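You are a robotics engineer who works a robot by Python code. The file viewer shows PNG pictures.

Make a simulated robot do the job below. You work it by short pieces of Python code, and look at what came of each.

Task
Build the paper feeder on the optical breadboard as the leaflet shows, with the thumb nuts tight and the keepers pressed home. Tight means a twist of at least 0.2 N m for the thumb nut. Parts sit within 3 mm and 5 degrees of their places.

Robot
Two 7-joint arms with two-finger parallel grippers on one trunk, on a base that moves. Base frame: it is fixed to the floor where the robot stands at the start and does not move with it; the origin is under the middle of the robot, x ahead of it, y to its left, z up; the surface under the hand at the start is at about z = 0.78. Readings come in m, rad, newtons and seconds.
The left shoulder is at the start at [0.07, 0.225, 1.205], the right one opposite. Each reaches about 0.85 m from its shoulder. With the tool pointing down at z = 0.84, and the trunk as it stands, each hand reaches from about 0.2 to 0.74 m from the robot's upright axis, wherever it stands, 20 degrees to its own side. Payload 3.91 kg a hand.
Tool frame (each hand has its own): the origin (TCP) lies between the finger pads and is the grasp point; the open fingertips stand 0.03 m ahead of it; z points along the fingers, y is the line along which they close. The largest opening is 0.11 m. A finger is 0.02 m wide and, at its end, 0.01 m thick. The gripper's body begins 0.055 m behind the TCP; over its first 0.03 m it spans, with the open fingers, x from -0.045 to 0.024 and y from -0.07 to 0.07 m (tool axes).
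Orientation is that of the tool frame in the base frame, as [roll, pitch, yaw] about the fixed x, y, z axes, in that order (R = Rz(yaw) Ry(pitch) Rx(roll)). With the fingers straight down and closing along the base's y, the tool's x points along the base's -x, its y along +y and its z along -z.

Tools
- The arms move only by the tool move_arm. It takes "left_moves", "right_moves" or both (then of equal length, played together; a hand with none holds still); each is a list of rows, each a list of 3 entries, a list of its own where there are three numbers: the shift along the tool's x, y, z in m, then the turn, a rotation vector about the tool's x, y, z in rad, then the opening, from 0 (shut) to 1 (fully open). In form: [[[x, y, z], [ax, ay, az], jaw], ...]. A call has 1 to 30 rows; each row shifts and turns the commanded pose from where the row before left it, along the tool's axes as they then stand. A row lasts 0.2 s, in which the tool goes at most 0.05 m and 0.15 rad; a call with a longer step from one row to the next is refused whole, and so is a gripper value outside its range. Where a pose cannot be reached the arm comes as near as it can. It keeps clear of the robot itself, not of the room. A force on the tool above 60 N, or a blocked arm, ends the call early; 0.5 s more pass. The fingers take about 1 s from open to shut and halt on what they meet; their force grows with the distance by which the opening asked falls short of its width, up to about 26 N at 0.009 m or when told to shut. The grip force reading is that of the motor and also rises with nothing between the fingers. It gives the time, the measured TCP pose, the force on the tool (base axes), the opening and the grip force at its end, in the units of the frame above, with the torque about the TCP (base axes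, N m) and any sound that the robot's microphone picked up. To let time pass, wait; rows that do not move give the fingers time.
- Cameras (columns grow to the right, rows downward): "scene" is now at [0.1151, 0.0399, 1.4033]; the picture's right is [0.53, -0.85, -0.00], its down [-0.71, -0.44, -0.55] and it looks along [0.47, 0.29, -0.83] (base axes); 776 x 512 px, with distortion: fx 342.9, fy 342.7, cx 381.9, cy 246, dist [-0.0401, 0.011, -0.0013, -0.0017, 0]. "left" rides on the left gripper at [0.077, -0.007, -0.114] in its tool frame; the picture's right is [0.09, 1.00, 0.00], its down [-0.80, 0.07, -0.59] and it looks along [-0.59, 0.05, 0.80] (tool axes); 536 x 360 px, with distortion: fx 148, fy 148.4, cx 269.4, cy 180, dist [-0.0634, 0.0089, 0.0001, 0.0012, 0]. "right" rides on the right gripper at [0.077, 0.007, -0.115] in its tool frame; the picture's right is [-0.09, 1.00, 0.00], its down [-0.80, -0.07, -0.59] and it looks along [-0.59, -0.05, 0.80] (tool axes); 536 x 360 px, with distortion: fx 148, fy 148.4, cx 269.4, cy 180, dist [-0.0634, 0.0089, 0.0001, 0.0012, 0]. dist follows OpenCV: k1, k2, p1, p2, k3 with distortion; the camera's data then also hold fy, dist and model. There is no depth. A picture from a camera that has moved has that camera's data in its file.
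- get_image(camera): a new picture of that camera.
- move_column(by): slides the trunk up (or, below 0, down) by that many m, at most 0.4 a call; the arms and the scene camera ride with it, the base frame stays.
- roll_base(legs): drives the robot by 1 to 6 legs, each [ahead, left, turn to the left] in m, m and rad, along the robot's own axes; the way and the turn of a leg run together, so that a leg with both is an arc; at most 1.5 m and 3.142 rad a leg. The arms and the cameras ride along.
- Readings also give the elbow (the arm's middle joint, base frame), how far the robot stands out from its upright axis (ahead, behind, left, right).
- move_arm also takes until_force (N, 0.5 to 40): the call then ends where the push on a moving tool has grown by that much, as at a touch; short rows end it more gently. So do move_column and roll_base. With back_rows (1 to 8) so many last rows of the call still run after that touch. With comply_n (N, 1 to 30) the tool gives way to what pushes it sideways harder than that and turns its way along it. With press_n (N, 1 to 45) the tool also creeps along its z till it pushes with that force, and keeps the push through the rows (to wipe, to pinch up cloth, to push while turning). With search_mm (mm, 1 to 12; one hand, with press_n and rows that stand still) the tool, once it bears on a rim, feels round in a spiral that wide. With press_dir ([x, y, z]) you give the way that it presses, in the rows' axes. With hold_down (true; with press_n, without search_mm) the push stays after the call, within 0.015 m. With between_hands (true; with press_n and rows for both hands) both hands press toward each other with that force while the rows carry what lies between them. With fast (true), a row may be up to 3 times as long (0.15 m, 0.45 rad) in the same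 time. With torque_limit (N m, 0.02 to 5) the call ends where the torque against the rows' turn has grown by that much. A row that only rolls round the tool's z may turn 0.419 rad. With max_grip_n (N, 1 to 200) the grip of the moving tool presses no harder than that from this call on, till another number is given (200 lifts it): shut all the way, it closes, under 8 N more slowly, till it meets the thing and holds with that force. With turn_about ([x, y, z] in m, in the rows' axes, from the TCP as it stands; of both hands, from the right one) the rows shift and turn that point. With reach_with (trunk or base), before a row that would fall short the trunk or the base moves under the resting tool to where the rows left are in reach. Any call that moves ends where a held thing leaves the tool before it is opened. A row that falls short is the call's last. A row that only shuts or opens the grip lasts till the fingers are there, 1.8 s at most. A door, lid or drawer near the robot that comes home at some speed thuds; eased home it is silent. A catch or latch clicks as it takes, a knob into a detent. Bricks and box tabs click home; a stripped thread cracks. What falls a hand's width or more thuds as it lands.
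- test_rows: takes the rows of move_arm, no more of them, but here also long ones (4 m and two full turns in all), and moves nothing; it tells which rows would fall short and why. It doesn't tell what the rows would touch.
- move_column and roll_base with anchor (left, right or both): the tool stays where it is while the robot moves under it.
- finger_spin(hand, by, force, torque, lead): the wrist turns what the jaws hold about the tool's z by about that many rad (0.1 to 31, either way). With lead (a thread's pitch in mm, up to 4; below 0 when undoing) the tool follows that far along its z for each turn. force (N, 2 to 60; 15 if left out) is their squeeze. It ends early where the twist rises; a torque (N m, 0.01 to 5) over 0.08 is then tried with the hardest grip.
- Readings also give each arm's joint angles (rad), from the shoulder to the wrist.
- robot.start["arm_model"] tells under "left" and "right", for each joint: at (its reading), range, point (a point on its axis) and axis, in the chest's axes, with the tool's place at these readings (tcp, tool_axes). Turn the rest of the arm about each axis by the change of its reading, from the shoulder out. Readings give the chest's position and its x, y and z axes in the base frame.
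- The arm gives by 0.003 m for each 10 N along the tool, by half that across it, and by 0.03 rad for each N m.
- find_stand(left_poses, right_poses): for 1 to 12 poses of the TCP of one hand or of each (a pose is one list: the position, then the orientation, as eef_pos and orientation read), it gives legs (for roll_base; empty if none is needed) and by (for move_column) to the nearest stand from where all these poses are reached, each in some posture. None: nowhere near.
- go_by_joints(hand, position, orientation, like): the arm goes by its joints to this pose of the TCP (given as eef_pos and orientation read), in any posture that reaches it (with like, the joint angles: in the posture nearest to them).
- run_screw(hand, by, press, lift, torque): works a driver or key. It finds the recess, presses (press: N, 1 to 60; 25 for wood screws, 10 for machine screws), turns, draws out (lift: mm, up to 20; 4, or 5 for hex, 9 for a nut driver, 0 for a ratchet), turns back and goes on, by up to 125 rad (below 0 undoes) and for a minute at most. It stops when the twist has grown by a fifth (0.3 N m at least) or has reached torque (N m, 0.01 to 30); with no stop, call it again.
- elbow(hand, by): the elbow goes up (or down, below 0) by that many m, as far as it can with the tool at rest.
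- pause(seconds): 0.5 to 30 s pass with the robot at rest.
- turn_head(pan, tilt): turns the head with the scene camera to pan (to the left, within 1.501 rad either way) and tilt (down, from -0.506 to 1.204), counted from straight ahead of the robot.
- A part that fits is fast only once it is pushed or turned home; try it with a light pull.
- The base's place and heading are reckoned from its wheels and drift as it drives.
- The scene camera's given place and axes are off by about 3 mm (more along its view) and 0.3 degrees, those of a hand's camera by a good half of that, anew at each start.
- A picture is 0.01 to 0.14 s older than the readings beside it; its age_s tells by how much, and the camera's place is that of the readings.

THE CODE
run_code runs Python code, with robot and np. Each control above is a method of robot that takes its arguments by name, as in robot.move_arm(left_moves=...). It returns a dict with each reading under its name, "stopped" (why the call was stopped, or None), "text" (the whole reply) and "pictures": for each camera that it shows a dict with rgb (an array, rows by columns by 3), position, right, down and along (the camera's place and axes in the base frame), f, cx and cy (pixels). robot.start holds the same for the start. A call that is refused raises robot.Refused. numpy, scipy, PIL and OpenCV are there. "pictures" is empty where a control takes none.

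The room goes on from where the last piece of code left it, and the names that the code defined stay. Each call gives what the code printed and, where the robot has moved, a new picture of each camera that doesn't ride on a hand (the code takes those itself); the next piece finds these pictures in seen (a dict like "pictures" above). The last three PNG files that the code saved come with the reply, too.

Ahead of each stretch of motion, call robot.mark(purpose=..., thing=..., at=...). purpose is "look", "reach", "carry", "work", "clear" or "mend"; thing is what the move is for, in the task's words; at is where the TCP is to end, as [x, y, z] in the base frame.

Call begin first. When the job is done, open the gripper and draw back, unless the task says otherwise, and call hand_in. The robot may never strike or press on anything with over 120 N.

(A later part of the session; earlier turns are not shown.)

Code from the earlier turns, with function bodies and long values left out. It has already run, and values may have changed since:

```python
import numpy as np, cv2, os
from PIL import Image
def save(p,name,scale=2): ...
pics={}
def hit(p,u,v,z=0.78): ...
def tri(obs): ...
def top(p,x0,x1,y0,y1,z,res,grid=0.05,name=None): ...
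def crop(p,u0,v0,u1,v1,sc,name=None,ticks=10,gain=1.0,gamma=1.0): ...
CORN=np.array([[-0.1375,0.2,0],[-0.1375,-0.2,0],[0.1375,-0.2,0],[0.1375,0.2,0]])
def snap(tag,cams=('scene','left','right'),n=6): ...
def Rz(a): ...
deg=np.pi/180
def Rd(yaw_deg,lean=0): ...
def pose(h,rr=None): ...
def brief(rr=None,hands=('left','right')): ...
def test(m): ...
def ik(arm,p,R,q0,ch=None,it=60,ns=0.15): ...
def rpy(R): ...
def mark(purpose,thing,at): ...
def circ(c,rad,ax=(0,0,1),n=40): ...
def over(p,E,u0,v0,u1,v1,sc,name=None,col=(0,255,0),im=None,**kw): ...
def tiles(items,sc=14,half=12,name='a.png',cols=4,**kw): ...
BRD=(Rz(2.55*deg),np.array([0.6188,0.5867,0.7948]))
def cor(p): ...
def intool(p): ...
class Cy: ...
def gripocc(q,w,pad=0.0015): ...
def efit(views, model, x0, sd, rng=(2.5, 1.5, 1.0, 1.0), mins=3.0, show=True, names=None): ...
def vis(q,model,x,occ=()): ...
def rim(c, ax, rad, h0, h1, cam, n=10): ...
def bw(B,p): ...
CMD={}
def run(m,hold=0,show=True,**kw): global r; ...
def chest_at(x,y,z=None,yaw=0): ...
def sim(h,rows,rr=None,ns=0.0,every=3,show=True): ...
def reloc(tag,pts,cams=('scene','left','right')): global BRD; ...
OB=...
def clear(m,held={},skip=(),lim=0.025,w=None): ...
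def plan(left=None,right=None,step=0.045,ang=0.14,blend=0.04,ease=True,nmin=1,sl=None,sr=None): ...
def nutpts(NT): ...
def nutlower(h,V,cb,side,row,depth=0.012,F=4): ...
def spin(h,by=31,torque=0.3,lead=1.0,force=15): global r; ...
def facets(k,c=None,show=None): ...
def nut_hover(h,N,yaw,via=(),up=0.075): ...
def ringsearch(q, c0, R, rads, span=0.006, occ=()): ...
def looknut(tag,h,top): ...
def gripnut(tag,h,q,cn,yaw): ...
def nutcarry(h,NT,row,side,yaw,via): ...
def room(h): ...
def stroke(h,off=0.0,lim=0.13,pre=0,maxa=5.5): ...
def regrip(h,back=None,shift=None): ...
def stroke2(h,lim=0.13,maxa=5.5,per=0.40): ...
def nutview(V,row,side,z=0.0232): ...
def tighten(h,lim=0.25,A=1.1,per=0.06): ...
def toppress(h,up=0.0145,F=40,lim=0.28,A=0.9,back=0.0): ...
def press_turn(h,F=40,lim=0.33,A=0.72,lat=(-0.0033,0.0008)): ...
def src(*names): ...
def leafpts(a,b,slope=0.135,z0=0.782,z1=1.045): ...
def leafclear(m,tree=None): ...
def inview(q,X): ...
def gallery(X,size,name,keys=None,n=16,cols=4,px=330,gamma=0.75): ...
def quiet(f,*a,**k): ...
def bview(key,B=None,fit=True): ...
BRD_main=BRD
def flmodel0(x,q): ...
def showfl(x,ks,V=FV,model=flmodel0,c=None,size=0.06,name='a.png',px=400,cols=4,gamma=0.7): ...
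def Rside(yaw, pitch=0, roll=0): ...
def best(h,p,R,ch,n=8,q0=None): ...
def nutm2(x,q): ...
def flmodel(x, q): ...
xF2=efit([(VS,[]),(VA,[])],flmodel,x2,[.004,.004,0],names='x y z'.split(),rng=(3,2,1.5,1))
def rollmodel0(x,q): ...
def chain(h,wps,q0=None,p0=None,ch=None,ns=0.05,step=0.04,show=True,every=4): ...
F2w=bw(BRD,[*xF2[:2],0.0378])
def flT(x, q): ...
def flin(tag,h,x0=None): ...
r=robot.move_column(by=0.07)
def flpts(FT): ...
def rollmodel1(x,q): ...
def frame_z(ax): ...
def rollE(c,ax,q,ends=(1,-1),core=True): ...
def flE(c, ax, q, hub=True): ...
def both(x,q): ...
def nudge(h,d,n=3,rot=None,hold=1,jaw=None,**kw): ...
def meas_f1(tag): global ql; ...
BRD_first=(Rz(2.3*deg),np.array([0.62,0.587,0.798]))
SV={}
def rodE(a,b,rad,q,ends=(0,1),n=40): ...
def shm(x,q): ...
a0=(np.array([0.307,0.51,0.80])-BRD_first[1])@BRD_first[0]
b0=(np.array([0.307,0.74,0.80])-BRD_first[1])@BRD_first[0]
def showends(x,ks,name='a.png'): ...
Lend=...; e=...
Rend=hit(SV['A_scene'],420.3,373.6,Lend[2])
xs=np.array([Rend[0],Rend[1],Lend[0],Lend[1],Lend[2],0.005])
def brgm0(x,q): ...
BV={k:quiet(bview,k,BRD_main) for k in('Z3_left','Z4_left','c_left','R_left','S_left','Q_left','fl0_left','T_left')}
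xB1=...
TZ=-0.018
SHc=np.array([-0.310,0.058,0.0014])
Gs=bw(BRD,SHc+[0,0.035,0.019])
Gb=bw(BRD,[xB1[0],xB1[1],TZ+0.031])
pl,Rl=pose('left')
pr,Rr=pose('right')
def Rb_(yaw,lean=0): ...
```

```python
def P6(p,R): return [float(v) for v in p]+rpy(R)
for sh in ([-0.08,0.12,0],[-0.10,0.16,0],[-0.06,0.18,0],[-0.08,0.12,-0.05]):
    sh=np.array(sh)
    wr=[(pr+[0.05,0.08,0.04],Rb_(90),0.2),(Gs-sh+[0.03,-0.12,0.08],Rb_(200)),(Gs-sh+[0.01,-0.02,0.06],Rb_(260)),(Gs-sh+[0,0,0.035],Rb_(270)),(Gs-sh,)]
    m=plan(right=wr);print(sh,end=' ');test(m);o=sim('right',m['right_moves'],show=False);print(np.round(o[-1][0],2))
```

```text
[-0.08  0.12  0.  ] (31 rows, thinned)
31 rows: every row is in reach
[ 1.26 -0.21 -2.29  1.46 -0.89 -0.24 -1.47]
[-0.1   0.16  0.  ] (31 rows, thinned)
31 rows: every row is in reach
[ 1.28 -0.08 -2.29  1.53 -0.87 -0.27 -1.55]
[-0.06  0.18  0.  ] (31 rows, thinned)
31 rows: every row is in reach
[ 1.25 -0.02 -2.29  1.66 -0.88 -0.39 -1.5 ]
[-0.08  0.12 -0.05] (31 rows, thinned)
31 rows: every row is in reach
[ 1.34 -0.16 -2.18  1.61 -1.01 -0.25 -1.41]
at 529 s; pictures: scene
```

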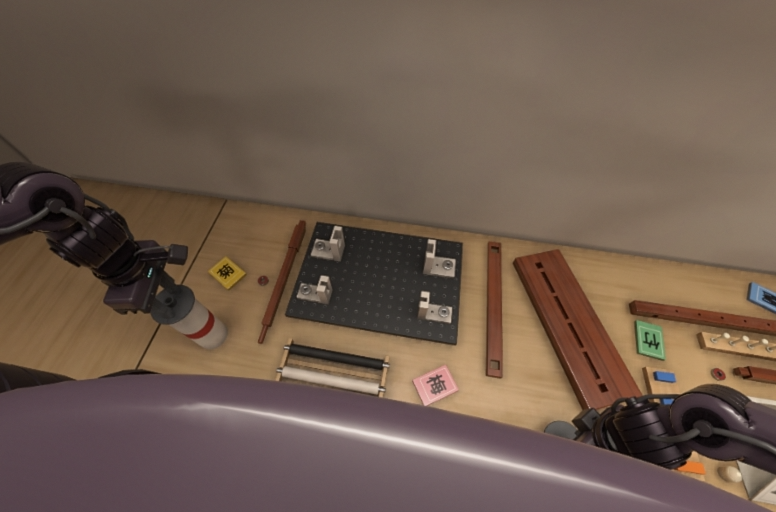

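```python
def Rxz(x,z):
    x=np.array(x,float);z=np.array(z,float);z/=np.linalg.norm(z);x=x-z*(x@z);x/=np.linalg.norm(x);return np.stack([x,np.cross(z,x),z],1)
RC0=np.array([0.4,0.9245,0.78+0.09])
def Rins(a): return Rxz([0,-1,0],[np.cos(a*deg),0,-np.sin(a*deg)])
qL0=np.array(r['left_joint angles'])
for st,cz in (((0.03,0.62),1.355),((0.03,0.62),1.30),((0.06,0.65),1.30),((0.06,0.65),1.355)):
    ch=chest_at(*st,cz);print('stand',st,cz)
    q,e,mg,el=ik('left',Gb+[0,0,0.15],Rb_(150),qL0,ch)
    q,w=chain('left',[(Gb+[0,0,0.03],Rb_(180)),(Gb,)],q0=q,ch=ch,ns=0.1,show=False);print(' bearing',np.round(q,2),np.round(w,3))
    Rpm=Rxz([1,0,0],[0,-1,0]);q,w=chain('left',[(Gb+[0,0,0.06],),(np.array([0.53,0.80,0.97]),Rpm)],q0=q,ch=ch,ns=0.1,show=False);print(' premount',np.round(q,2),np.round(w,3));qp=q
    for yaw in(-90,-70,-50):
        Rs_=Rside(yaw,0);zz=Rs_[:,2];G=RC0+[0,0,0.012]+0.022*zz
        q,w=chain('left',[(np.array([0.56,0.95,0.96]),),(G-0.12*zz+[0.04,0,0.02],Rs_),(G-0.10*zz,),(G,)],q0=qp,ch=ch,ns=0.1,show=False);print('  side',yaw,np.round(q,2),np.round(w,3))
        for a in(15,30):
            q2,w=chain('left',[(G+[0,0,0.04],),(np.array([0.50,0.82,0.99]),Rins(60)),(np.array([0.55,0.76,0.99]),Rins(a))],q0=q,ch=ch,ns=0.1,show=False);print('      ins',a,np.round(q2,2),np.round(w,3))
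```

```text
stand (0.03, 0.62) 1.355
 bearing [ 1.17  0.48 -1.92  0.97 -0.94 -0.01 -0.99] [0.    0.403]
 premount [ 0.83  0.78 -1.47  0.98 -0.35  1.36 -1.01] [0.    0.466]
  side -90 [ 0.41  0.76 -1.43  0.68  0.85  1.71 -1.79] [0.051 0.   ]
      ins 15 [ 1.57  0.28 -2.57  1.86  1.34 -1.35 -3.  ] [0.311 0.   ]
      ins 30 [ 1.53  0.66 -2.43  1.96  0.27 -1.15 -2.74] [0.    0.134]
  side -70 [ 0.22  0.96 -1.26  1.05  0.53  1.31 -2.14] [0.009 0.   ]
      ins 15 [ 1.57  0.28 -2.57  1.86  1.33 -1.35 -3.  ] [0.311 0.   ]
      ins 30 [ 1.52  0.66 -2.42  1.95  0.28 -1.15 -2.75] [0.    0.142]
  side -50 [-0.09  0.96 -0.95  1.24  0.58  1.02 -2.19] [0.008 0.001]
      ins 15 [ 1.57  0.28 -2.57  1.86  1.33 -1.35 -3.  ] [0.311 0.   ]
      ins 30 [ 1.47  0.7  -2.38  1.95  0.34 -1.14 -2.85] [0.    0.145]
stand (0.03, 0.62) 1.3
 bearing [ 1.33  0.57 -1.99  1.18 -0.99  0.02 -0.88] [0.    0.357]
 premount [ 0.86  0.92 -1.41  1.21 -0.33  1.28 -0.9 ] [0.    0.415]
  side -90 [ 0.6   1.07 -1.64  1.13  0.46  1.5  -2.14] [0.   0.08]
      ins 15 [ 2.01  0.15 -2.57  2.21  0.84 -1.45 -2.53] [0.39 0.  ]
      ins 30 [ 1.6   0.78 -2.29  2.09 -0.02 -1.16 -2.64] [0.    0.277]
  side -70 [ 0.21  1.15 -1.24  1.32  0.5   1.21 -2.15] [0.    0.265]
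      ins 15 [ 2.01  0.15 -2.57  2.21  0.84 -1.45 -2.53] [0.39 0.  ]
      ins 30 [ 1.54  0.82 -2.24  2.09  0.05 -1.16 -2.75] [0.    0.247]
  side -50 [-0.18  1.13 -0.88  1.48  0.6   0.91 -2.17] [0.    0.276]
      ins 15 [ 2.01  0.15 -2.57  2.21  0.84 -1.45 -2.53] [0.39 0.  ]
      ins 30 [ 1.43  0.87 -2.14  2.09  0.16 -1.16 -2.93] [0.    0.075]
stand (0.06, 0.65) 1.3
 bearing [ 1.33  0.58 -1.99  1.33 -0.99 -0.06 -0.77] [0.    0.364]
 premount [ 0.79  0.98 -1.39  1.38 -0.25  1.16 -0.86] [0.    0.415]
  side -90 [ 0.65  1.11 -1.79  1.29  0.53  1.38 -2.16] [0.    0.245]
      ins 15 [ 1.76  0.29 -2.57  2.08 -0.23 -1.54 -1.94] [0.025 0.   ]
      ins 30 [ 1.61  0.66 -2.25  2.14 -0.33 -1.28 -2.3 ] [0.   0.26]
  side -70 [ 0.17  1.19 -1.29  1.45  0.51  1.12 -2.23] [0.    0.435]
      ins 15 [ 1.77  0.29 -2.57  2.08 -0.18 -1.54 -1.98] [0.044 0.   ]
      ins 30 [ 1.57  0.7  -2.24  2.14 -0.16 -1.29 -2.49] [0.    0.181]
  side -50 [-0.2   1.16 -0.97  1.58  0.67  0.84 -2.22] [0.    0.428]
      ins 15 [ 1.77  0.28 -2.57  2.08 -0.14 -1.54 -2.01] [0.057 0.   ]
      ins 30 [ 1.56  0.71 -2.24  2.14 -0.12 -1.29 -2.54] [0.    0.076]
stand (0.06, 0.65) 1.355
 bearing [ 1.17  0.52 -1.92  1.14 -0.94 -0.1  -0.89] [0.    0.406]
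 premount [ 0.75  0.85 -1.41  1.18 -0.31  1.23 -1.  ] [0.    0.465]
  side -90 [ 0.5   0.94 -1.64  1.03  0.48  1.47 -2.23] [0.    0.113]
      ins 15 [ 1.64  0.17 -2.57  1.93 -0.2  -1.56 -1.86] [0.136 0.   ]
      ins 30 [ 1.56  0.54 -2.45  2.01  0.12 -1.28 -2.53] [0.    0.111]
  side -70 [ 0.18  1.01 -1.32  1.2   0.56  1.21 -2.2 ] [0.    0.326]
      ins 15 [ 1.65  0.17 -2.57  1.94 -0.18 -1.56 -1.87] [0.143 0.   ]
      ins 30 [ 1.55  0.54 -2.45  2.01  0.14 -1.28 -2.56] [0.    0.114]
  side -50 [-0.15  0.98 -0.99  1.35  0.62  0.95 -2.25] [0.    0.339]
      ins 15 [ 1.66  0.17 -2.57  1.94 -0.08 -1.56 -1.94] [0.171 0.   ]
      ins 30 [ 1.52  0.56 -2.44  2.01  0.23 -1.28 -2.65] [0.    0.123]
at 529 s; pictures: none, as the robot has not moved
```

```python
ch=chest_at(0.05,0.64,1.31)
q,e,mg,el=ik('left',Gb+[0,0,0.15],Rb_(150),qL0,ch)
q,w=chain('left',[(Gb+[0,0,0.03],Rb_(180)),(Gb,)],q0=q,ch=ch,ns=0.1,show=False)
qp,w=chain('left',[(Gb+[0,0,0.06],),(np.array([0.53,0.80,0.97]),Rpm)],q0=q,ch=ch,ns=0.1,show=False)
Rs_=Rside(-75,0);zz=Rs_[:,2];G=RC0+[0,0,0.012]+0.022*zz
qg,w=chain('left',[(np.array([0.56,0.95,0.96]),),(G-0.12*zz+[0.04,0,0.02],Rs_),(G-0.10*zz,),(G,)],q0=qp,ch=ch,ns=0.1,show=False);print(np.round(qg,2),w)
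for psi in(0,-20,-40):
  for a in(10,25,40):
    for P in([0.56,0.74,0.98],[0.62,0.76,0.98],[0.60,0.70,1.06]):
        R_=Rz(psi*deg)@Rins(a)
        q2,w=chain('left',[(G+[0,0,0.05],),(np.array([0.48,0.84,0.99]),Rz(-25*deg)@Rins(55)),(np.array(P),R_)],q0=qg,ch=ch,ns=0.1,show=False);print(psi,a,P,np.round(q2,2),np.round(w,3))
```

```text
[ 0.31  1.14 -1.41  1.33  0.52  1.23 -2.18] (np.float64(7.970024162578181e-16), np.float64(0.36469276323389344))
0 10 [0.56, 0.74, 0.98] [ 1.71  0.16 -2.57  1.95 -0.02 -1.59 -2.01] [0.349 0.   ]
0 10 [0.62, 0.76, 0.98] [ 1.55  0.32 -2.57  1.72  1.05 -1.31 -3.  ] [0.142 0.   ]
0 10 [0.6, 0.7, 1.06] [ 1.75  0.34 -2.48  1.96  0.32 -1.47 -2.62] [0.009 0.   ]
0 25 [0.56, 0.74, 0.98] [ 1.57  0.54 -2.44  2.01  0.32 -1.32 -2.74] [0.008 0.   ]
0 25 [0.62, 0.76, 0.98] [ 1.5   0.64 -2.28  1.87  0.21 -1.13 -2.77] [0.003 0.   ]
0 25 [0.6, 0.7, 1.06] [ 1.45  0.61 -1.84  1.99 -0.59 -1.29 -2.35] [0.   0.03]
0 40 [0.56, 0.74, 0.98] [ 1.26  0.74 -1.76  2.01 -0.66 -1.14 -2.38] [0.    0.029]
0 40 [0.62, 0.76, 0.98] [ 1.36  0.73 -1.83  1.85 -0.57 -0.96 -2.46] [0.   0.03]
0 40 [0.6, 0.7, 1.06] [ 1.4   0.53 -1.58  1.89 -1.22 -1.   -1.97] [0.   0.03]
-20 10 [0.56, 0.74, 0.98] [ 1.49  0.51 -2.57  1.87  1.32 -0.79 -3.  ] [0.276 0.   ]
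-20 10 [0.62, 0.76, 0.98] [ 1.52  0.54 -2.57  1.72  1.07 -0.74 -3.  ] [0.158 0.   ]
-20 10 [0.6, 0.7, 1.06] [ 1.79  0.43 -2.57  1.98  0.98 -0.98 -3.  ] [0.159 0.   ]
-20 25 [0.56, 0.74, 0.98] [ 1.67  0.63 -2.57  2.02  0.67 -0.87 -3.  ] [0.089 0.   ]
-20 25 [0.62, 0.76, 0.98] [ 1.62  0.71 -2.49  1.86  0.45 -0.71 -3.  ] [0.025 0.   ]
-20 25 [0.6, 0.7, 1.06] [ 1.59  0.79 -2.13  2.06  0.09 -0.87 -2.97] [0.005 0.   ]
-20 40 [0.56, 0.74, 0.98] [ 1.27  0.93 -1.85  2.06 -0.22 -0.79 -3.  ] [0.    0.003]
-20 40 [0.62, 0.76, 0.98] [ 1.32  0.89 -1.83  1.87 -0.28 -0.63 -2.97] [0.    0.014]
-20 40 [0.6, 0.7, 1.06] [ 1.5   0.77 -1.75  2.   -0.66 -0.73 -2.6 ] [0.   0.03]
-40 10 [0.56, 0.74, 0.98] [ 1.52  0.7  -2.57  1.82  1.05 -0.28 -3.  ] [0.197 0.   ]
-40 10 [0.62, 0.76, 0.98] [ 1.52  0.67 -2.57  1.62  0.95 -0.23 -3.  ] [0.124 0.   ]
-40 10 [0.6, 0.7, 1.06] [ 1.77  0.64 -2.57  1.91  0.84 -0.41 -3.  ] [0.124 0.   ]
-40 25 [0.56, 0.74, 0.98] [ 1.72  0.77 -2.57  1.96  0.6  -0.36 -3.  ] [0.132 0.   ]
-40 25 [0.62, 0.76, 0.98] [ 1.71  0.73 -2.57  1.77  0.52 -0.25 -3.  ] [0.057 0.   ]
-40 25 [0.6, 0.7, 1.06] [ 1.87  0.75 -2.49  2.    0.28 -0.4  -3.  ] [0.027 0.   ]
-40 40 [0.56, 0.74, 0.98] [ 1.77  0.84 -2.44  2.    0.03 -0.37 -3.  ] [0.028 0.   ]
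-40 40 [0.62, 0.76, 0.98] [ 1.73  0.8  -2.37  1.8  -0.02 -0.21 -3.  ] [0.026 0.   ]
-40 40 [0.6, 0.7, 1.06] [ 1.5   0.89 -1.77  1.96 -0.48 -0.37 -3.  ] [0.002 0.   ]
at 529 s; pictures: none, as the robot has not moved
```

```python
for cz in(1.31,1.28):
  ch=chest_at(0.05,0.64,cz);print('cz',cz)
  q,e,mg,el=ik('right',Gs,Rb_(270),[1.28,-0.08,-2.29,1.53,-0.87,-0.27,-1.55],ch);print(' shaft',np.round(q,2),round(mg,2))
  q,w=chain('right',[(Gs+[0,0,0.06],),(np.array([0.52,0.64,0.96]),)],q0=q,ch=ch,ns=0.1,show=False);print(' premount',np.round(q,2),np.round(w,3))
  q,w=chain('right',[(np.array([0.50,0.54,0.97]),Rb_(180)),(np.array([0.50,0.42,0.98]),Rb_(90))],q0=q,ch=ch,ns=0.1,show=False);print(' flipped',np.round(q,2),np.round(w,3));qf=q
  for a in(25,35):
    q,w=chain('right',[(np.array([0.54,0.42,0.97]),Rins(a))],q0=qf,ch=ch,ns=0.1,show=False);print('  ins start',a,np.round(q,2),np.round(w,3))
    q,w=chain('right',[(np.array([0.54,0.57,0.97]),)],q0=q,ch=ch,ns=0.1,show=False);print('  ins end',np.round(q,2),np.round(w,3))
  qg2,e,mg,el=ik('left',G,Rs_,qg,ch);print(' side',np.round(qg2,2),round(mg,2))
  q,w=chain('left',[(G+[0,0,0.05],),(np.array([0.48,0.84,0.97]),Rxz([0,-0.7,0.7],[0,-0.7,-0.7])),(np.array([0.54,0.69,0.95]),Rins(85))],q0=qg2,ch=ch,ns=0.1,show=False);print(' L hold',np.round(q,2),np.round(w,3))
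  q,w=chain('left',[(np.array([0.54,0.69,0.95]),Rb_(180)),(np.array([0.54,0.69,0.95]),Rb_(270))],q0=q,ch=ch,ns=0.1,show=False);print(' L flipped',np.round(q,2),np.round(w,3))
  ch2=chest_at(0.11,0.28,cz);Dk=bw(BRD,[0.05,-0.123-0.117+0.012,0.074-0.022])
  q,w=chain('left',[(Dk+[0,0,0.08],),(Dk,)],q0=q,ch=ch2,ns=0.1,show=False);print(' dock',np.round(Dk,3),np.round(q,2),np.round(w,3))
  q2,w=chain('left',[(Dk+[0,0,0.09],),(bw(BRD,[0.05,0.012,0.13]),),(bw(BRD,[0.05,0.012,0.038]),)],q0=q,ch=ch2,ns=0.1,show=False);print(' place',np.round(q2,2),np.round(w,3))
  qr_,e,mg,el=ik('right',F2w,Rb_(90),[1.1,1.45,-2.1,2.15,-0.67,-0.53,0.5],ch2);print(' F2 pick',np.round(qr_,2),round(e,3),round(mg,2))
  for xdir in([0,0,1],[-1,0,0]):
    q,w=chain('right',[(F2w+[0.05,0,0.09],),(bw(BRD,[0.05,-0.43,0.09]),Rxz(xdir,[0,1,0])),(bw(BRD,[0.05,-0.363,0.074]),)],q0=qr_,ch=ch2,ns=0.1,show=False);print('  F2 ins',xdir,np.round(q,2),np.round(w,3))
```

```text
cz 1.31
 shaft [ 1.22  0.06 -2.07  1.75 -1.11 -0.43 -1.49] 0.35
 premount [ 1.75  0.09 -2.11  1.49 -1.07  0.22 -1.76] [0.    0.313]
 flipped [ 1.84  0.78 -2.15  1.86 -1.15  0.08  1.01] [0.    0.314]
  ins start 25 [ 0.98  1.1  -1.98  2.08  0.85 -0.86 -0.5 ] [0.    0.329]
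  ins end [ 0.65  0.56 -1.66  1.9   1.26 -1.01 -1.12] [0.    0.205]
  ins start 35 [ 1.22  1.17 -2.02  2.15  0.27 -0.95 -0.05] [0.    0.346]
  ins end [ 1.02  0.71 -1.82  2.02  0.37 -1.3  -0.17] [0.    0.373]
 side [ 0.32  1.13 -1.43  1.32  0.55  1.23 -2.16] 0.78
 L hold [ 1.68  0.27 -2.04  1.56 -1.1   0.03 -1.85] [0.    0.365]
 L flipped [ 1.71  0.23 -2.1   1.49 -1.08  0.17  1.3 ] [0.    0.375]
 dock [0.674 0.351 0.85 ] [ 1.39  0.06 -2.08  0.86 -1.05  0.19  0.92] [0.    0.391]
 place [ 1.36  0.59 -2.02  0.99 -1.    0.15  0.51] [0.    0.338]
 F2 pick [ 1.15  0.66 -2.05  2.15 -1.09 -0.68  1.38] 0.0 0.36
  F2 ins [0, 0, 1] [ 0.85  0.06 -1.57  0.04 -0.    1.59 -2.29] [0.005 0.004]
  F2 ins [-1, 0, 0] [ 0.85  0.06 -1.57  0.04 -0.    1.59  2.42] [0.005 0.004]
cz 1.28
 shaft [ 1.35  0.03 -2.1   1.84 -1.11 -0.35 -1.38] 0.36
 premount [ 1.84  0.09 -2.12  1.54 -1.06  0.28 -1.73] [0.    0.328]
 flipped [ 1.94  0.78 -2.18  1.89 -1.17  0.14  1.03] [0.    0.293]
  ins start 25 [ 1.14  1.15 -2.08  2.17  0.8  -0.91 -0.45] [0.    0.267]
  ins end [ 0.85  0.56 -1.84  1.96  1.38 -1.15 -1.12] [0.    0.086]
  ins start 35 [ 1.37  1.22 -2.07  2.22  0.09 -0.97  0.09] [0.    0.289]
  ins end [ 1.06  0.74 -1.68  2.09 -0.14 -1.34  0.21] [0.    0.301]
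 side [ 0.35  1.23 -1.44  1.45  0.52  1.19 -2.16] 0.82
 L hold [ 1.76  0.28 -2.06  1.61 -1.11  0.09 -1.82] [0.    0.356]
 L flipped [ 1.8   0.23 -2.11  1.54 -1.08  0.24  1.34] [0.    0.372]
 dock [0.674 0.351 0.85 ] [ 1.48  0.1  -2.1   0.97 -1.06  0.22  0.98] [0.    0.385]
 place [ 1.45  0.63 -2.05  1.08 -1.03  0.16  0.55] [0.    0.334]
 F2 pick [ 1.29  0.62 -2.12  2.24 -1.12 -0.61  1.52] 0.0 0.27
  F2 ins [0, 0, 1] [ 0.88  0.34 -1.6   0.54  0.15  1.37 -2.13] [0.    0.121]
  F2 ins [-1, 0, 0] [ 0.9   0.33 -1.52  0.52 -0.25  1.37  2.24] [0.    0.173]
at 529 s; pictures: none, as the robot has not moved
```

```python
m=plan(left=[(pl+[0,0,0.028],Rl),(pl+[0.10,-0.06,0.03],Rb_(125)),(np.array([0.61,0.70,1.00]),Rb_(175),0.35)],right=[(pr+[0.04,0.07,0.05],Rb_(85),0.2),(np.array([0.385,0.43,0.955]),Rb_(215),0.19)])
t_=robot.test_rows(**m)['text'];print(len(m['left_moves']),t_);clear(m)
if 'every row' in t_:
    mark('reach','shaft and bearing',[0.385,0.43,0.955])
    run(m)
    mark('reach','shaft and bearing',[0.325,0.595,0.955])
    r=robot.roll_base(legs=[[-0.06,0.168,0.0]]);CMD.clear();print(r['stopped'],r['robot x, y, heading'])
    mark('reach','shaft and bearing',[0.325,0.595,0.90])
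    r=robot.move_column(by=-0.055);brief();print(r['chest position'])
    snap('s1');save(pics['s1_scene'],'a.png',2)
    Image.fromarray(np.vstack([crop(pics['s1_left'],100,0,436,220,3,ticks=20,gamma=0.8),crop(pics['s1_right'],100,0,436,220,3,ticks=20,gamma=0.8)])).save('b.png')
```

```text
23 every row is in reach
 clearance left {'fing-roll': (5, 0)}
 clearance right {'fing-flange2': (24, 0)}
  meas-cmd left [-2.1 -0.4  0.9] [ 0.13 -0.29 -0.08]
  meas-cmd right [1.2 0.1 0.2] [-0.13 -0.17 -0.32]
t 534.2 stopped None
  left [0.6079 0.6996 1.0009] rpy* [ -0.15   0.29 176.56] F [0.9, 0.0, 1.6] M [0.0, 0.03, 0.03] w 0.0378 gf 0.0 q [ 1.49  0.77 -1.77  1.6  -1.32 -0.07 -0.8 ]
  right [0.3862 0.4301 0.9552] rpy* [   0.21    0.06 -143.67] F [-0.4, -0.7, 0.9] M [-0.01, 0.01, -0.01] w 0.0219 gf 0.2 q [ 1.42  0.32 -1.98  2.1  -1.24 -0.36 -0.45]
  > left joints allow a turn about the tool's z of: [2.269, -3.84]
  > right joints allow a turn about the tool's z of: [3.491, -2.793]
None [0.0496, 0.6488, -0.005]
t 537.7 stopped None
  left [0.5476 0.8702 0.9469] rpy* [  0.03   0.17 176.5 ] F [-1.1, 0.4, -0.3] M [0.02, 0.03, -0.04] w 0.0378 gf 0.0 q [ 1.49  0.77 -1.77  1.6  -1.31 -0.07 -0.8 ]
  right [0.3243 0.6021 0.8995] rpy* [   0.26    0.   -143.85] F [1.2, -0.4, 0.6] M [0.01, -0.01, -0.01] w 0.0219 gf 0.0 q [ 1.42  0.32 -1.99  2.1  -1.24 -0.36 -0.46]
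[0.0564, 0.6474, 1.309]
at 538 s; pictures: scene, a.png, b.png
```

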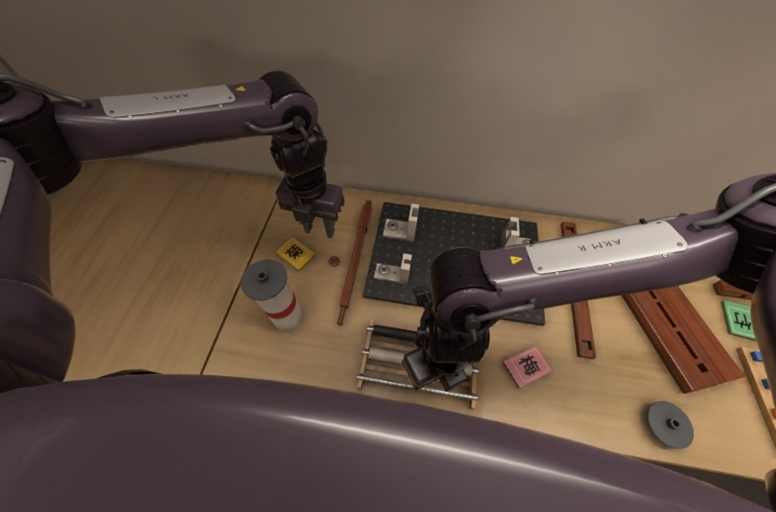

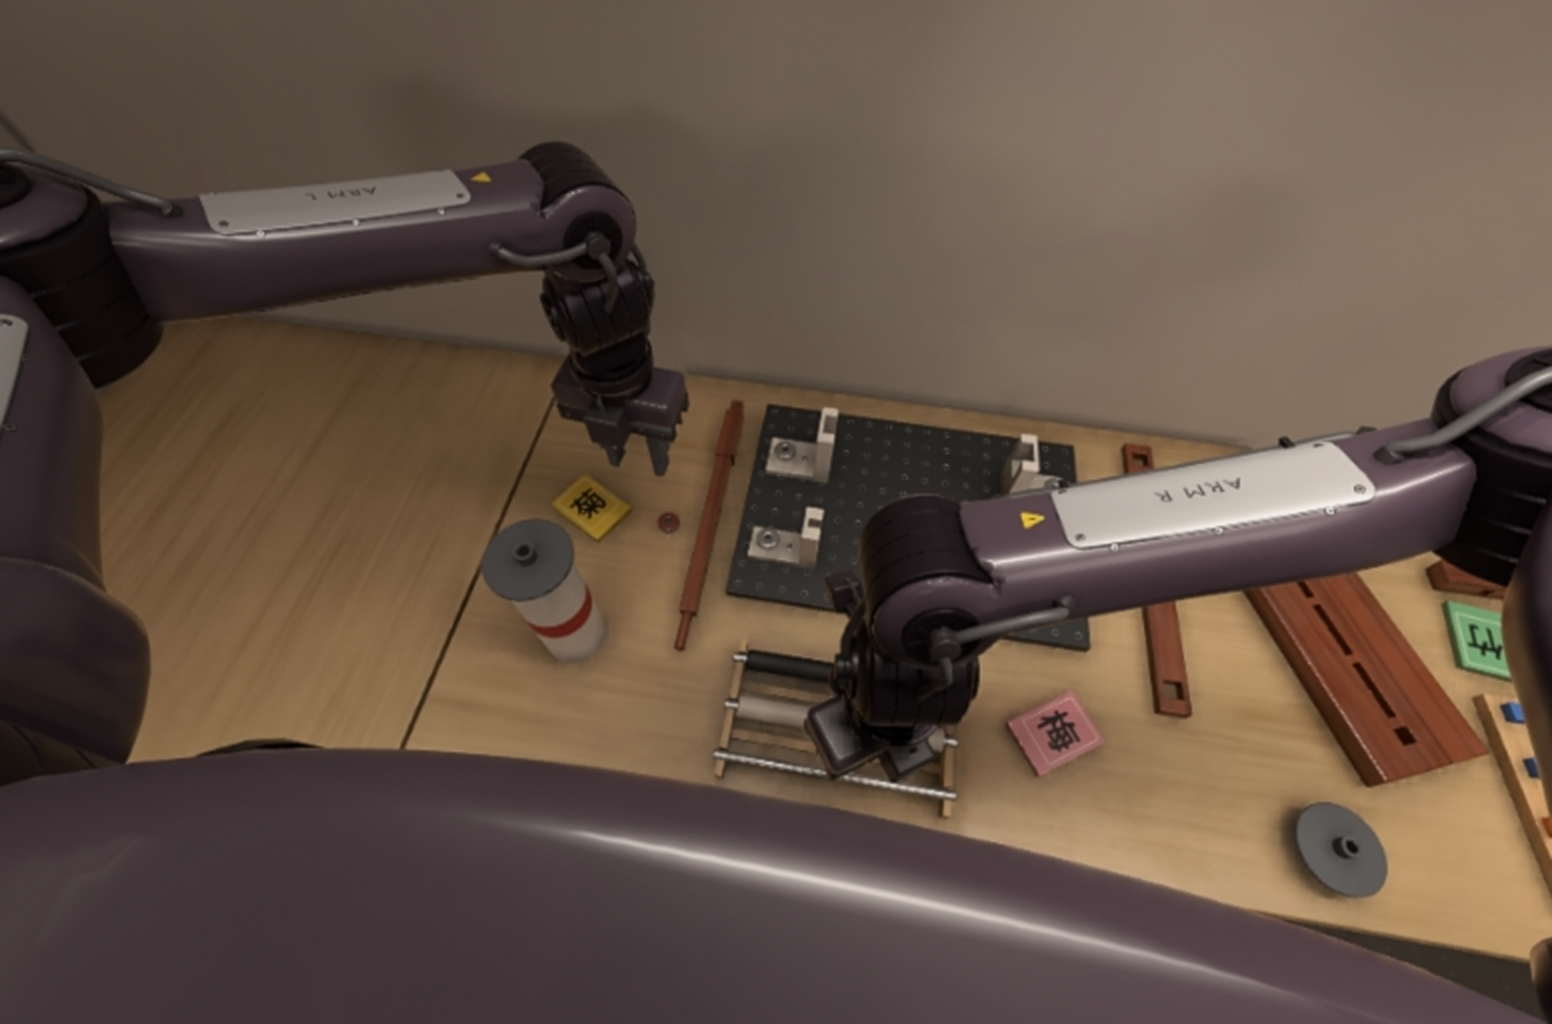

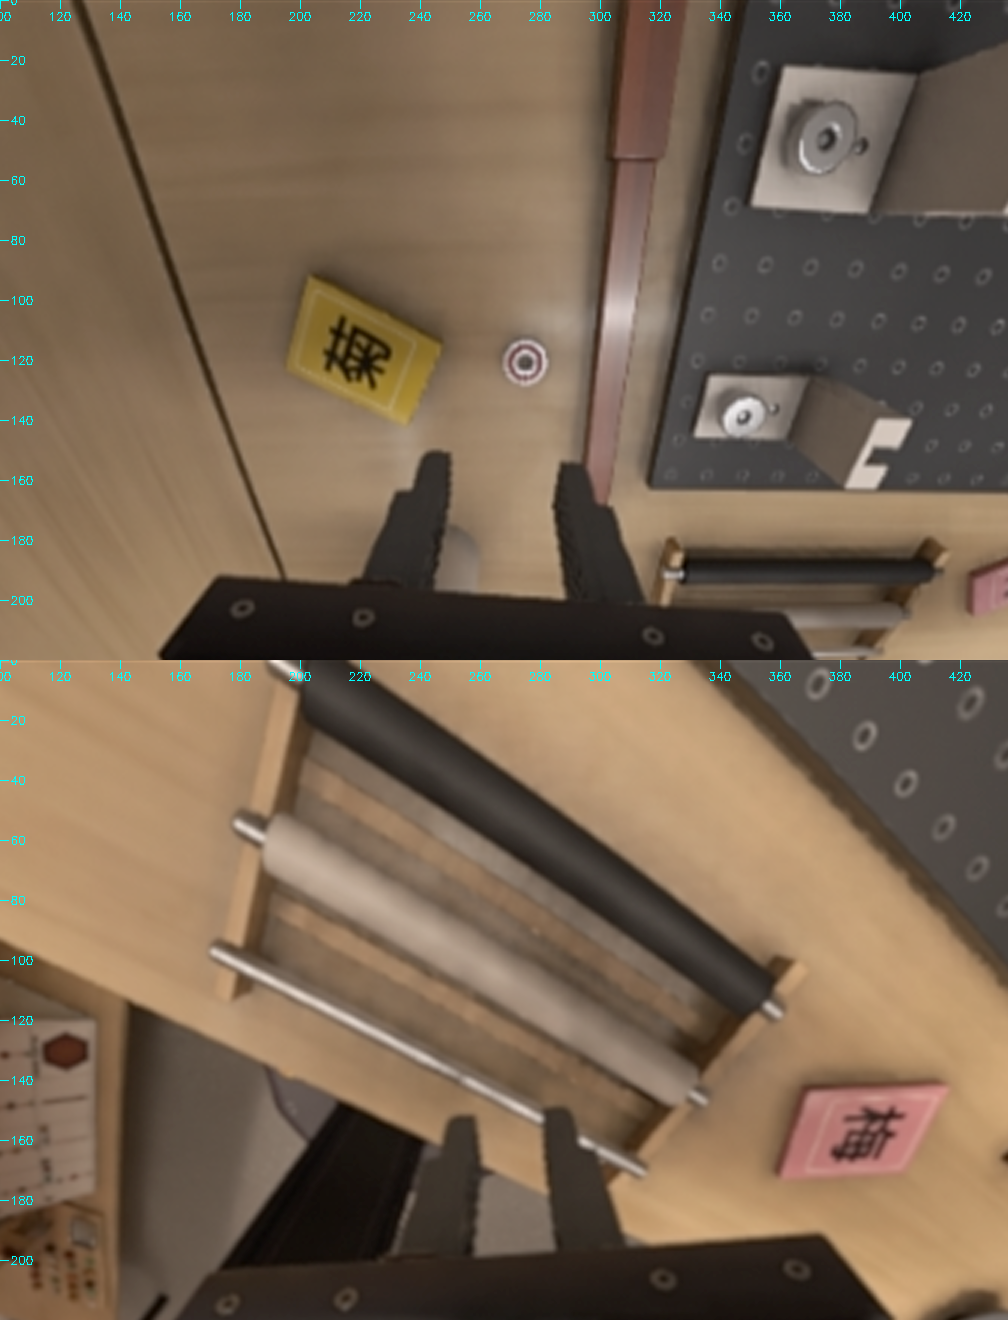

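```python
reloc('s1',[(CORN[0],364,296),(CORN[1],544.5,323),(CORN[2],537,223)],cams=('scene','left'))
qs=cor(pics['s1_scene']);qr=cor(pics['s1_right']);ql=cor(pics['s1_left'])
toB=lambda X:(np.array(X)-BRD[1])@BRD[0]
T=[(qs,357,377),(qs,478,398),(qs,362,352),(qs,478,371),(qs,367,328),(qr,171,96),(qr,314,170),(qr,179,53),(qr,335,147),(qr,359,118)]
tiles(T,sc=14,half=11,cols=5,gamma=0.8)
```

```text
holes 64 rms 0.13 board [0.6201 0.5731 0.7983] rpy [ 0.09 -0.03  1.64]
holes 63 rms 0.08 board [0.6182 0.5696 0.7991] rpy [-0.33  0.    1.52]
BRD [0.6192 0.5714 0.7987] [0.     0.     1.5791]
at 538 s; pictures: a.png
```

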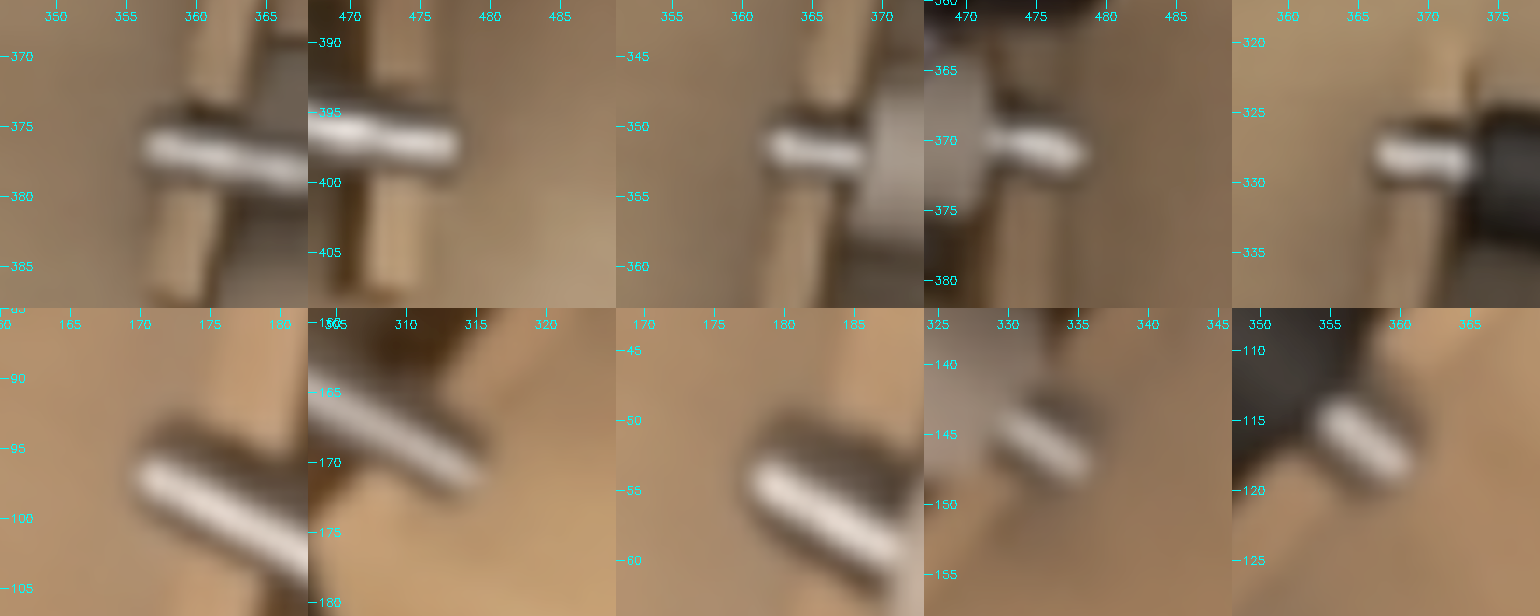

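```python
E_={}
for nm,a,b in(('shL',(356.2,376.3),(170.8,96.0)),('shR',(477.6,397.3),(314.9,170.5)),('whL',(361.8,351.3),(178.8,53.0)),('whR',(478.4,370.8),(336,146.3))):
    X,e=tri([(qs,*a),(qr,*b)]);E_[nm]=X;print(nm,X,toB(X),e,'scene@z',toB(hit(qs,*a,0.8005)))
print(np.linalg.norm(E_['shL']-E_['shR']),np.linalg.norm(E_['whL']-E_['whR']),np.linalg.norm(hit(qs,356.2,376.3,0.8005)-hit(qs,477.6,397.3,0.8005)))
print('black',toB(hit(qs,366.2,327.8,0.8005)),toB(hit(qr,360.7,117.8,0.8005)))
top(qr,0.25,0.44,0.48,0.78,0.786,0.0003,grid=0.02,name='a.png');
Gb=bw(BRD,[xB1[0],xB1[1],TZ+0.031]);print(Gb,hit(ql,275,120.6,0.789))
```

```text
shL [0.3043 0.7399 0.802 ] [-0.3102  0.1772  0.0033] [array([0.1, 0.1]), array([-0.2, -0.2])] scene@z [-0.3097  0.1776  0.0018]
shR [0.3112 0.5057 0.8011] [-0.3097 -0.0572  0.0024] [array([-0.6,  0.3]), array([0.8, 0.1])] scene@z [-0.3088 -0.0584  0.0018]
whL [0.3538 0.7404 0.803 ] [-0.2606  0.1763  0.0043] [array([0.1, 0.1]), array([-0.1, -0.2])] scene@z [-0.2598  0.1767  0.0018]
whR [0.3615 0.5063 0.7993] [-0.2594 -0.0579  0.0007] [array([-0.4,  0.3]), array([ 0.7, -0.1])] scene@z [-0.2589 -0.0584  0.0018]
0.23437847325086578 0.23427581369924688 0.2360097215252419
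black [-0.2098  0.1776  0.0018] [-0.2108 -0.0563  0.0018]
[0.5563 0.857  0.8117] [0.5563 0.8559 0.789 ]
at 538 s; pictures: a.png
```

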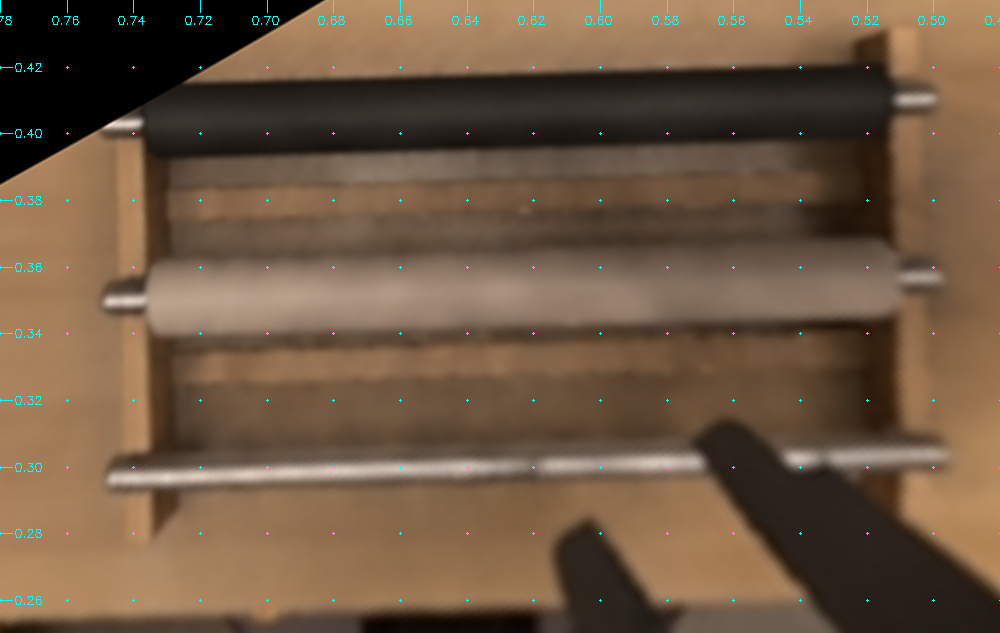

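```python
SL=0.235;SHc=np.array([-0.3098,0.0597,0.002]);Gs=bw(BRD,SHc+[0,0.033,0.019]);Gb=np.array([0.5563,0.856,0.8117])
CMD['left']=pose('left');CMD['right']=pose('right')
m=plan(left=[(Gb+[0,0,0.06],Rb_(180),0.35),(Gb+[0,0,0.02],)],right=[(Gs+[0.002,-0.008,0.05],Rb_(262),0.19),(Gs+[0,0,0.024],Rb_(270))],step=0.03)
t_=robot.test_rows(**m)['text'];print(len(m['left_moves']),t_);clear(m)
if 'every row' in t_:
    mark('reach','shaft and bearing',Gs+[0,0,0.024])
    run(m,hold=1)
    snap('s2');qs=cor(pics['s2_scene']);qr=cor(pics['s2_right']);ql=cor(pics['s2_left'])
    def brgE(c,ax,q=None): return circ(c,0.0128,ax,n=49)+circ(c,0.011,ax,n=49)+circ(c,0.00727,ax,n=37)
    c0=ringsearch(ql,np.r_[Gb[:2],0.789],np.eye(3),(0.011,0.0073))
    xb=efit([(ql,gripocc(ql,r['left_grip_width']))],lambda x,q:(brgE(x,[0,0,1]),[]),c0,[.003,.003,.001],names='x y z'.split(),rng=(1.5,1,1))
    print('L tcp',ql['tcp'],'R tcp',qr['tcp'])
    sa,sb=bw(BRD,SHc+[0,-SL/2,0]),bw(BRD,SHc+[0,SL/2,0])
    Image.fromarray(np.hstack([over(ql,brgE(xb,[0,0,1]),218,100,318,200,8,gamma=0.8),over(qr,rodE(sa,sb,0.005,qr)[0],218,0,318,200,8,gamma=0.8)[:800],over(qr,rodE(sa,sb,0.005,qr)[0],218,0,318,200,8,gamma=0.8)[800:]])).save('a.png')
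```

```text
9 every row is in reach
 clearance left {'fing-post': (7, 8), 'fing-table': (20, 8)}
 clearance right {'fing-rack': (2, 8)}
  meas-cmd left [ 1.6  2.7 -1.5] [-0.15 -0.   -0.38]
  meas-cmd right [-2.4  0.5 -0.7] [-0.06  0.03 -0.08]
t 539.8 stopped None
  left [0.5579 0.8587 0.8302] rpy* [   0.15    0.   -178.8 ] F [0.3, 0.5, 1.0] M [0.02, -0.03, -0.04] w 0.0378 gf 0.0 q [ 1.28  0.61 -1.83  1.32 -1.09 -0.13 -0.84]
  right [0.3045 0.656  0.843 ] rpy* [ -0.03  -0.06 -88.5 ] F [-0.9, 0.1, 0.1] M [-0.04, 0.03, -0.01] w 0.0219 gf 0.1 q [ 1.37  0.04 -2.13  1.88 -1.08 -0.36 -1.37]
  > left joints allow a turn about the tool's z of: [2.443, -4.189]
  > right joints allow a turn about the tool's z of: [4.538, -1.92]
pts [112] rms 0.21
  x=555.85(0.29) y=856.15(0.07) z=789.38(0.59)
L tcp [0.5571 0.8556 0.8323] R tcp [0.3041 0.6563 0.8411]
at 540 s; pictures: scene
```

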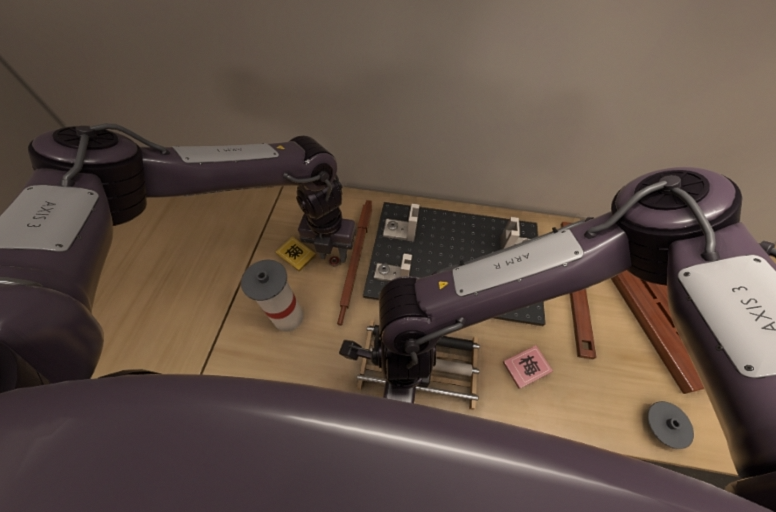

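```python
over(ql,brgE(xb,[0,0,1]),218,100,318,200,8,gamma=0.8,name='a.png');over(qr,rodE(sa,sb,0.005,qr)[0],188,0,348,210,5,gamma=0.8,name='b.png');
```

```text
at 540 s; pictures: a.png, b.png
```

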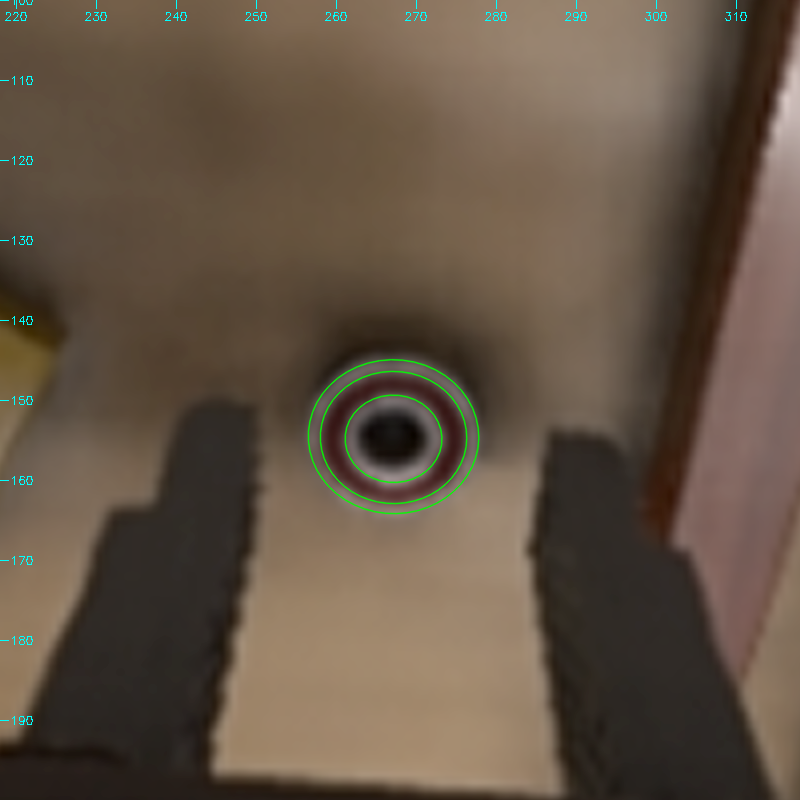

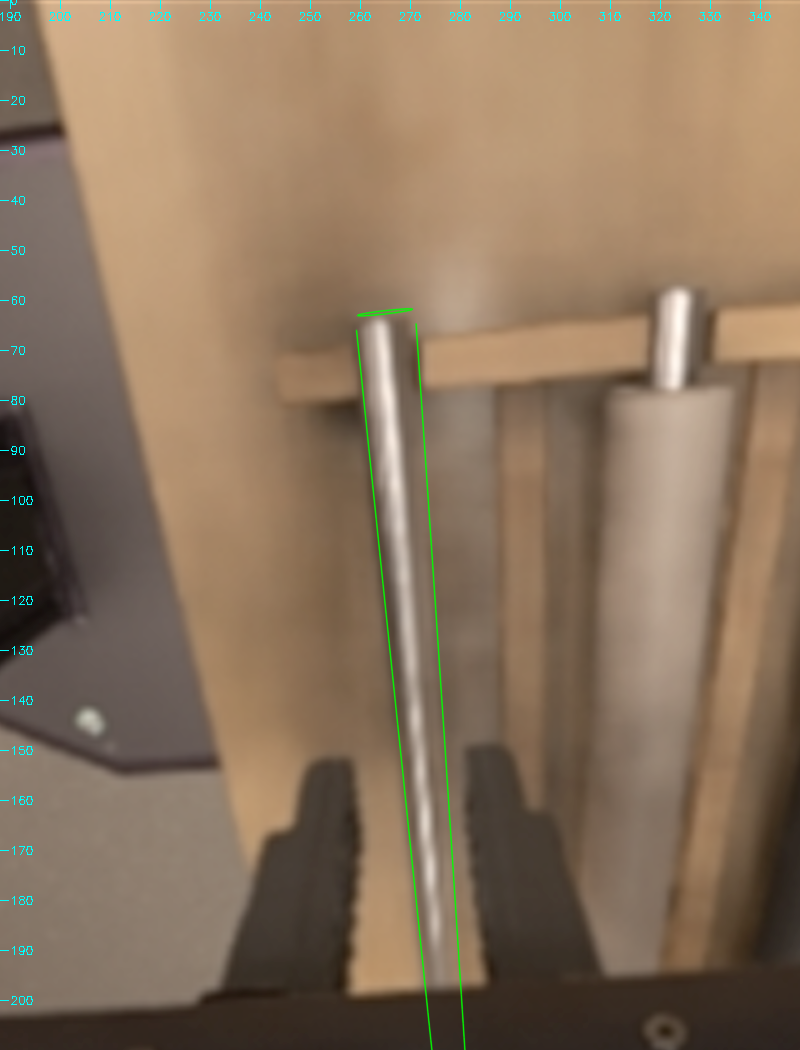

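```python
GL=np.array([xb[0],xb[1],0.789-0.008+0.0308]);GR=np.array([Gs[0]-0.0008,qr['tcp'][1]-0.001,Gs[2]])
mark('reach','shaft and bearing',GR)
m=plan(left=[(GL+[0,0,0.012],Rb_(180),0.31),(GL,)],right=[(GR+[0,0,0.012],Rb_(270),0.18),(GR,)],sl=ql,sr=qr,step=0.007,blend=0.003)
run(m,hold=1)
snap('s3',('left','right'));qr=cor(pics['s3_right']);ql=cor(pics['s3_left'])
def brgT(tag,h,z=0.0228,sdz=0.001):
    qq=intool(pics[tag+'_'+h]);c0=ringsearch(qq,np.array([0,0,z]),np.eye(3),(0.011,0.0073),span=0.004)
    x=efit([(qq,gripocc(qq,r[h+'_grip_width'],0.0005))],lambda x,q:(brgE(x,[0,0,1]),[]),c0,[.003,.003,sdz],names='x y z'.split(),rng=(1.5,1,1));return x,qq
xbT,qq=brgT('s3','left');print(ql['tcp'],GL,qr['tcp'],GR)
over(qq,brgE(xbT,[0,0,1]),238,130,298,190,12,gamma=0.8,name='a.png');over(qr,rodE(sa,sb,0.005,qr)[0],188,0,348,210,4,gamma=0.8,name='b.png');
```

```text
meas-cmd left [ 0.6  2.8 -0.7] [-0.1   0.13 -0.2 ]
  meas-cmd right [-2.  -1.   0.4] [-0.03  0.05  0.19]
t 541.6 stopped None
  left [0.5557 0.8594 0.8105] rpy* [  -0.21   -0.17 -178.22] F [0.3, 1.0, 1.2] M [-0.02, 0.01, -0.01] w 0.0346 gf 0.1 q [ 1.24  0.58 -1.84  1.26 -1.06 -0.13 -0.86]
  right [0.307  0.6536 0.8227] rpy* [  0.03   0.17 -88.21] F [-0.6, -1.0, 0.7] M [0.03, 0.01, -0.03] w 0.0195 gf 0.1 q [ 1.34  0.04 -2.17  1.83 -1.02 -0.38 -1.43]
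  > left joints allow a turn about the tool's z of: [2.443, -6.283]
  > right joints allow a turn about the tool's z of: [4.712, -1.92]
pts [117] rms 0.22
  x=0.65(0.26) y=-0.11(0.06) z=22.20(0.47)
[0.555  0.8559 0.8103] [0.5558 0.8561 0.8118] [0.3064 0.6545 0.8208] [0.3061 0.6553 0.8197]
at 542 s; pictures: scene, a.png, b.png
```

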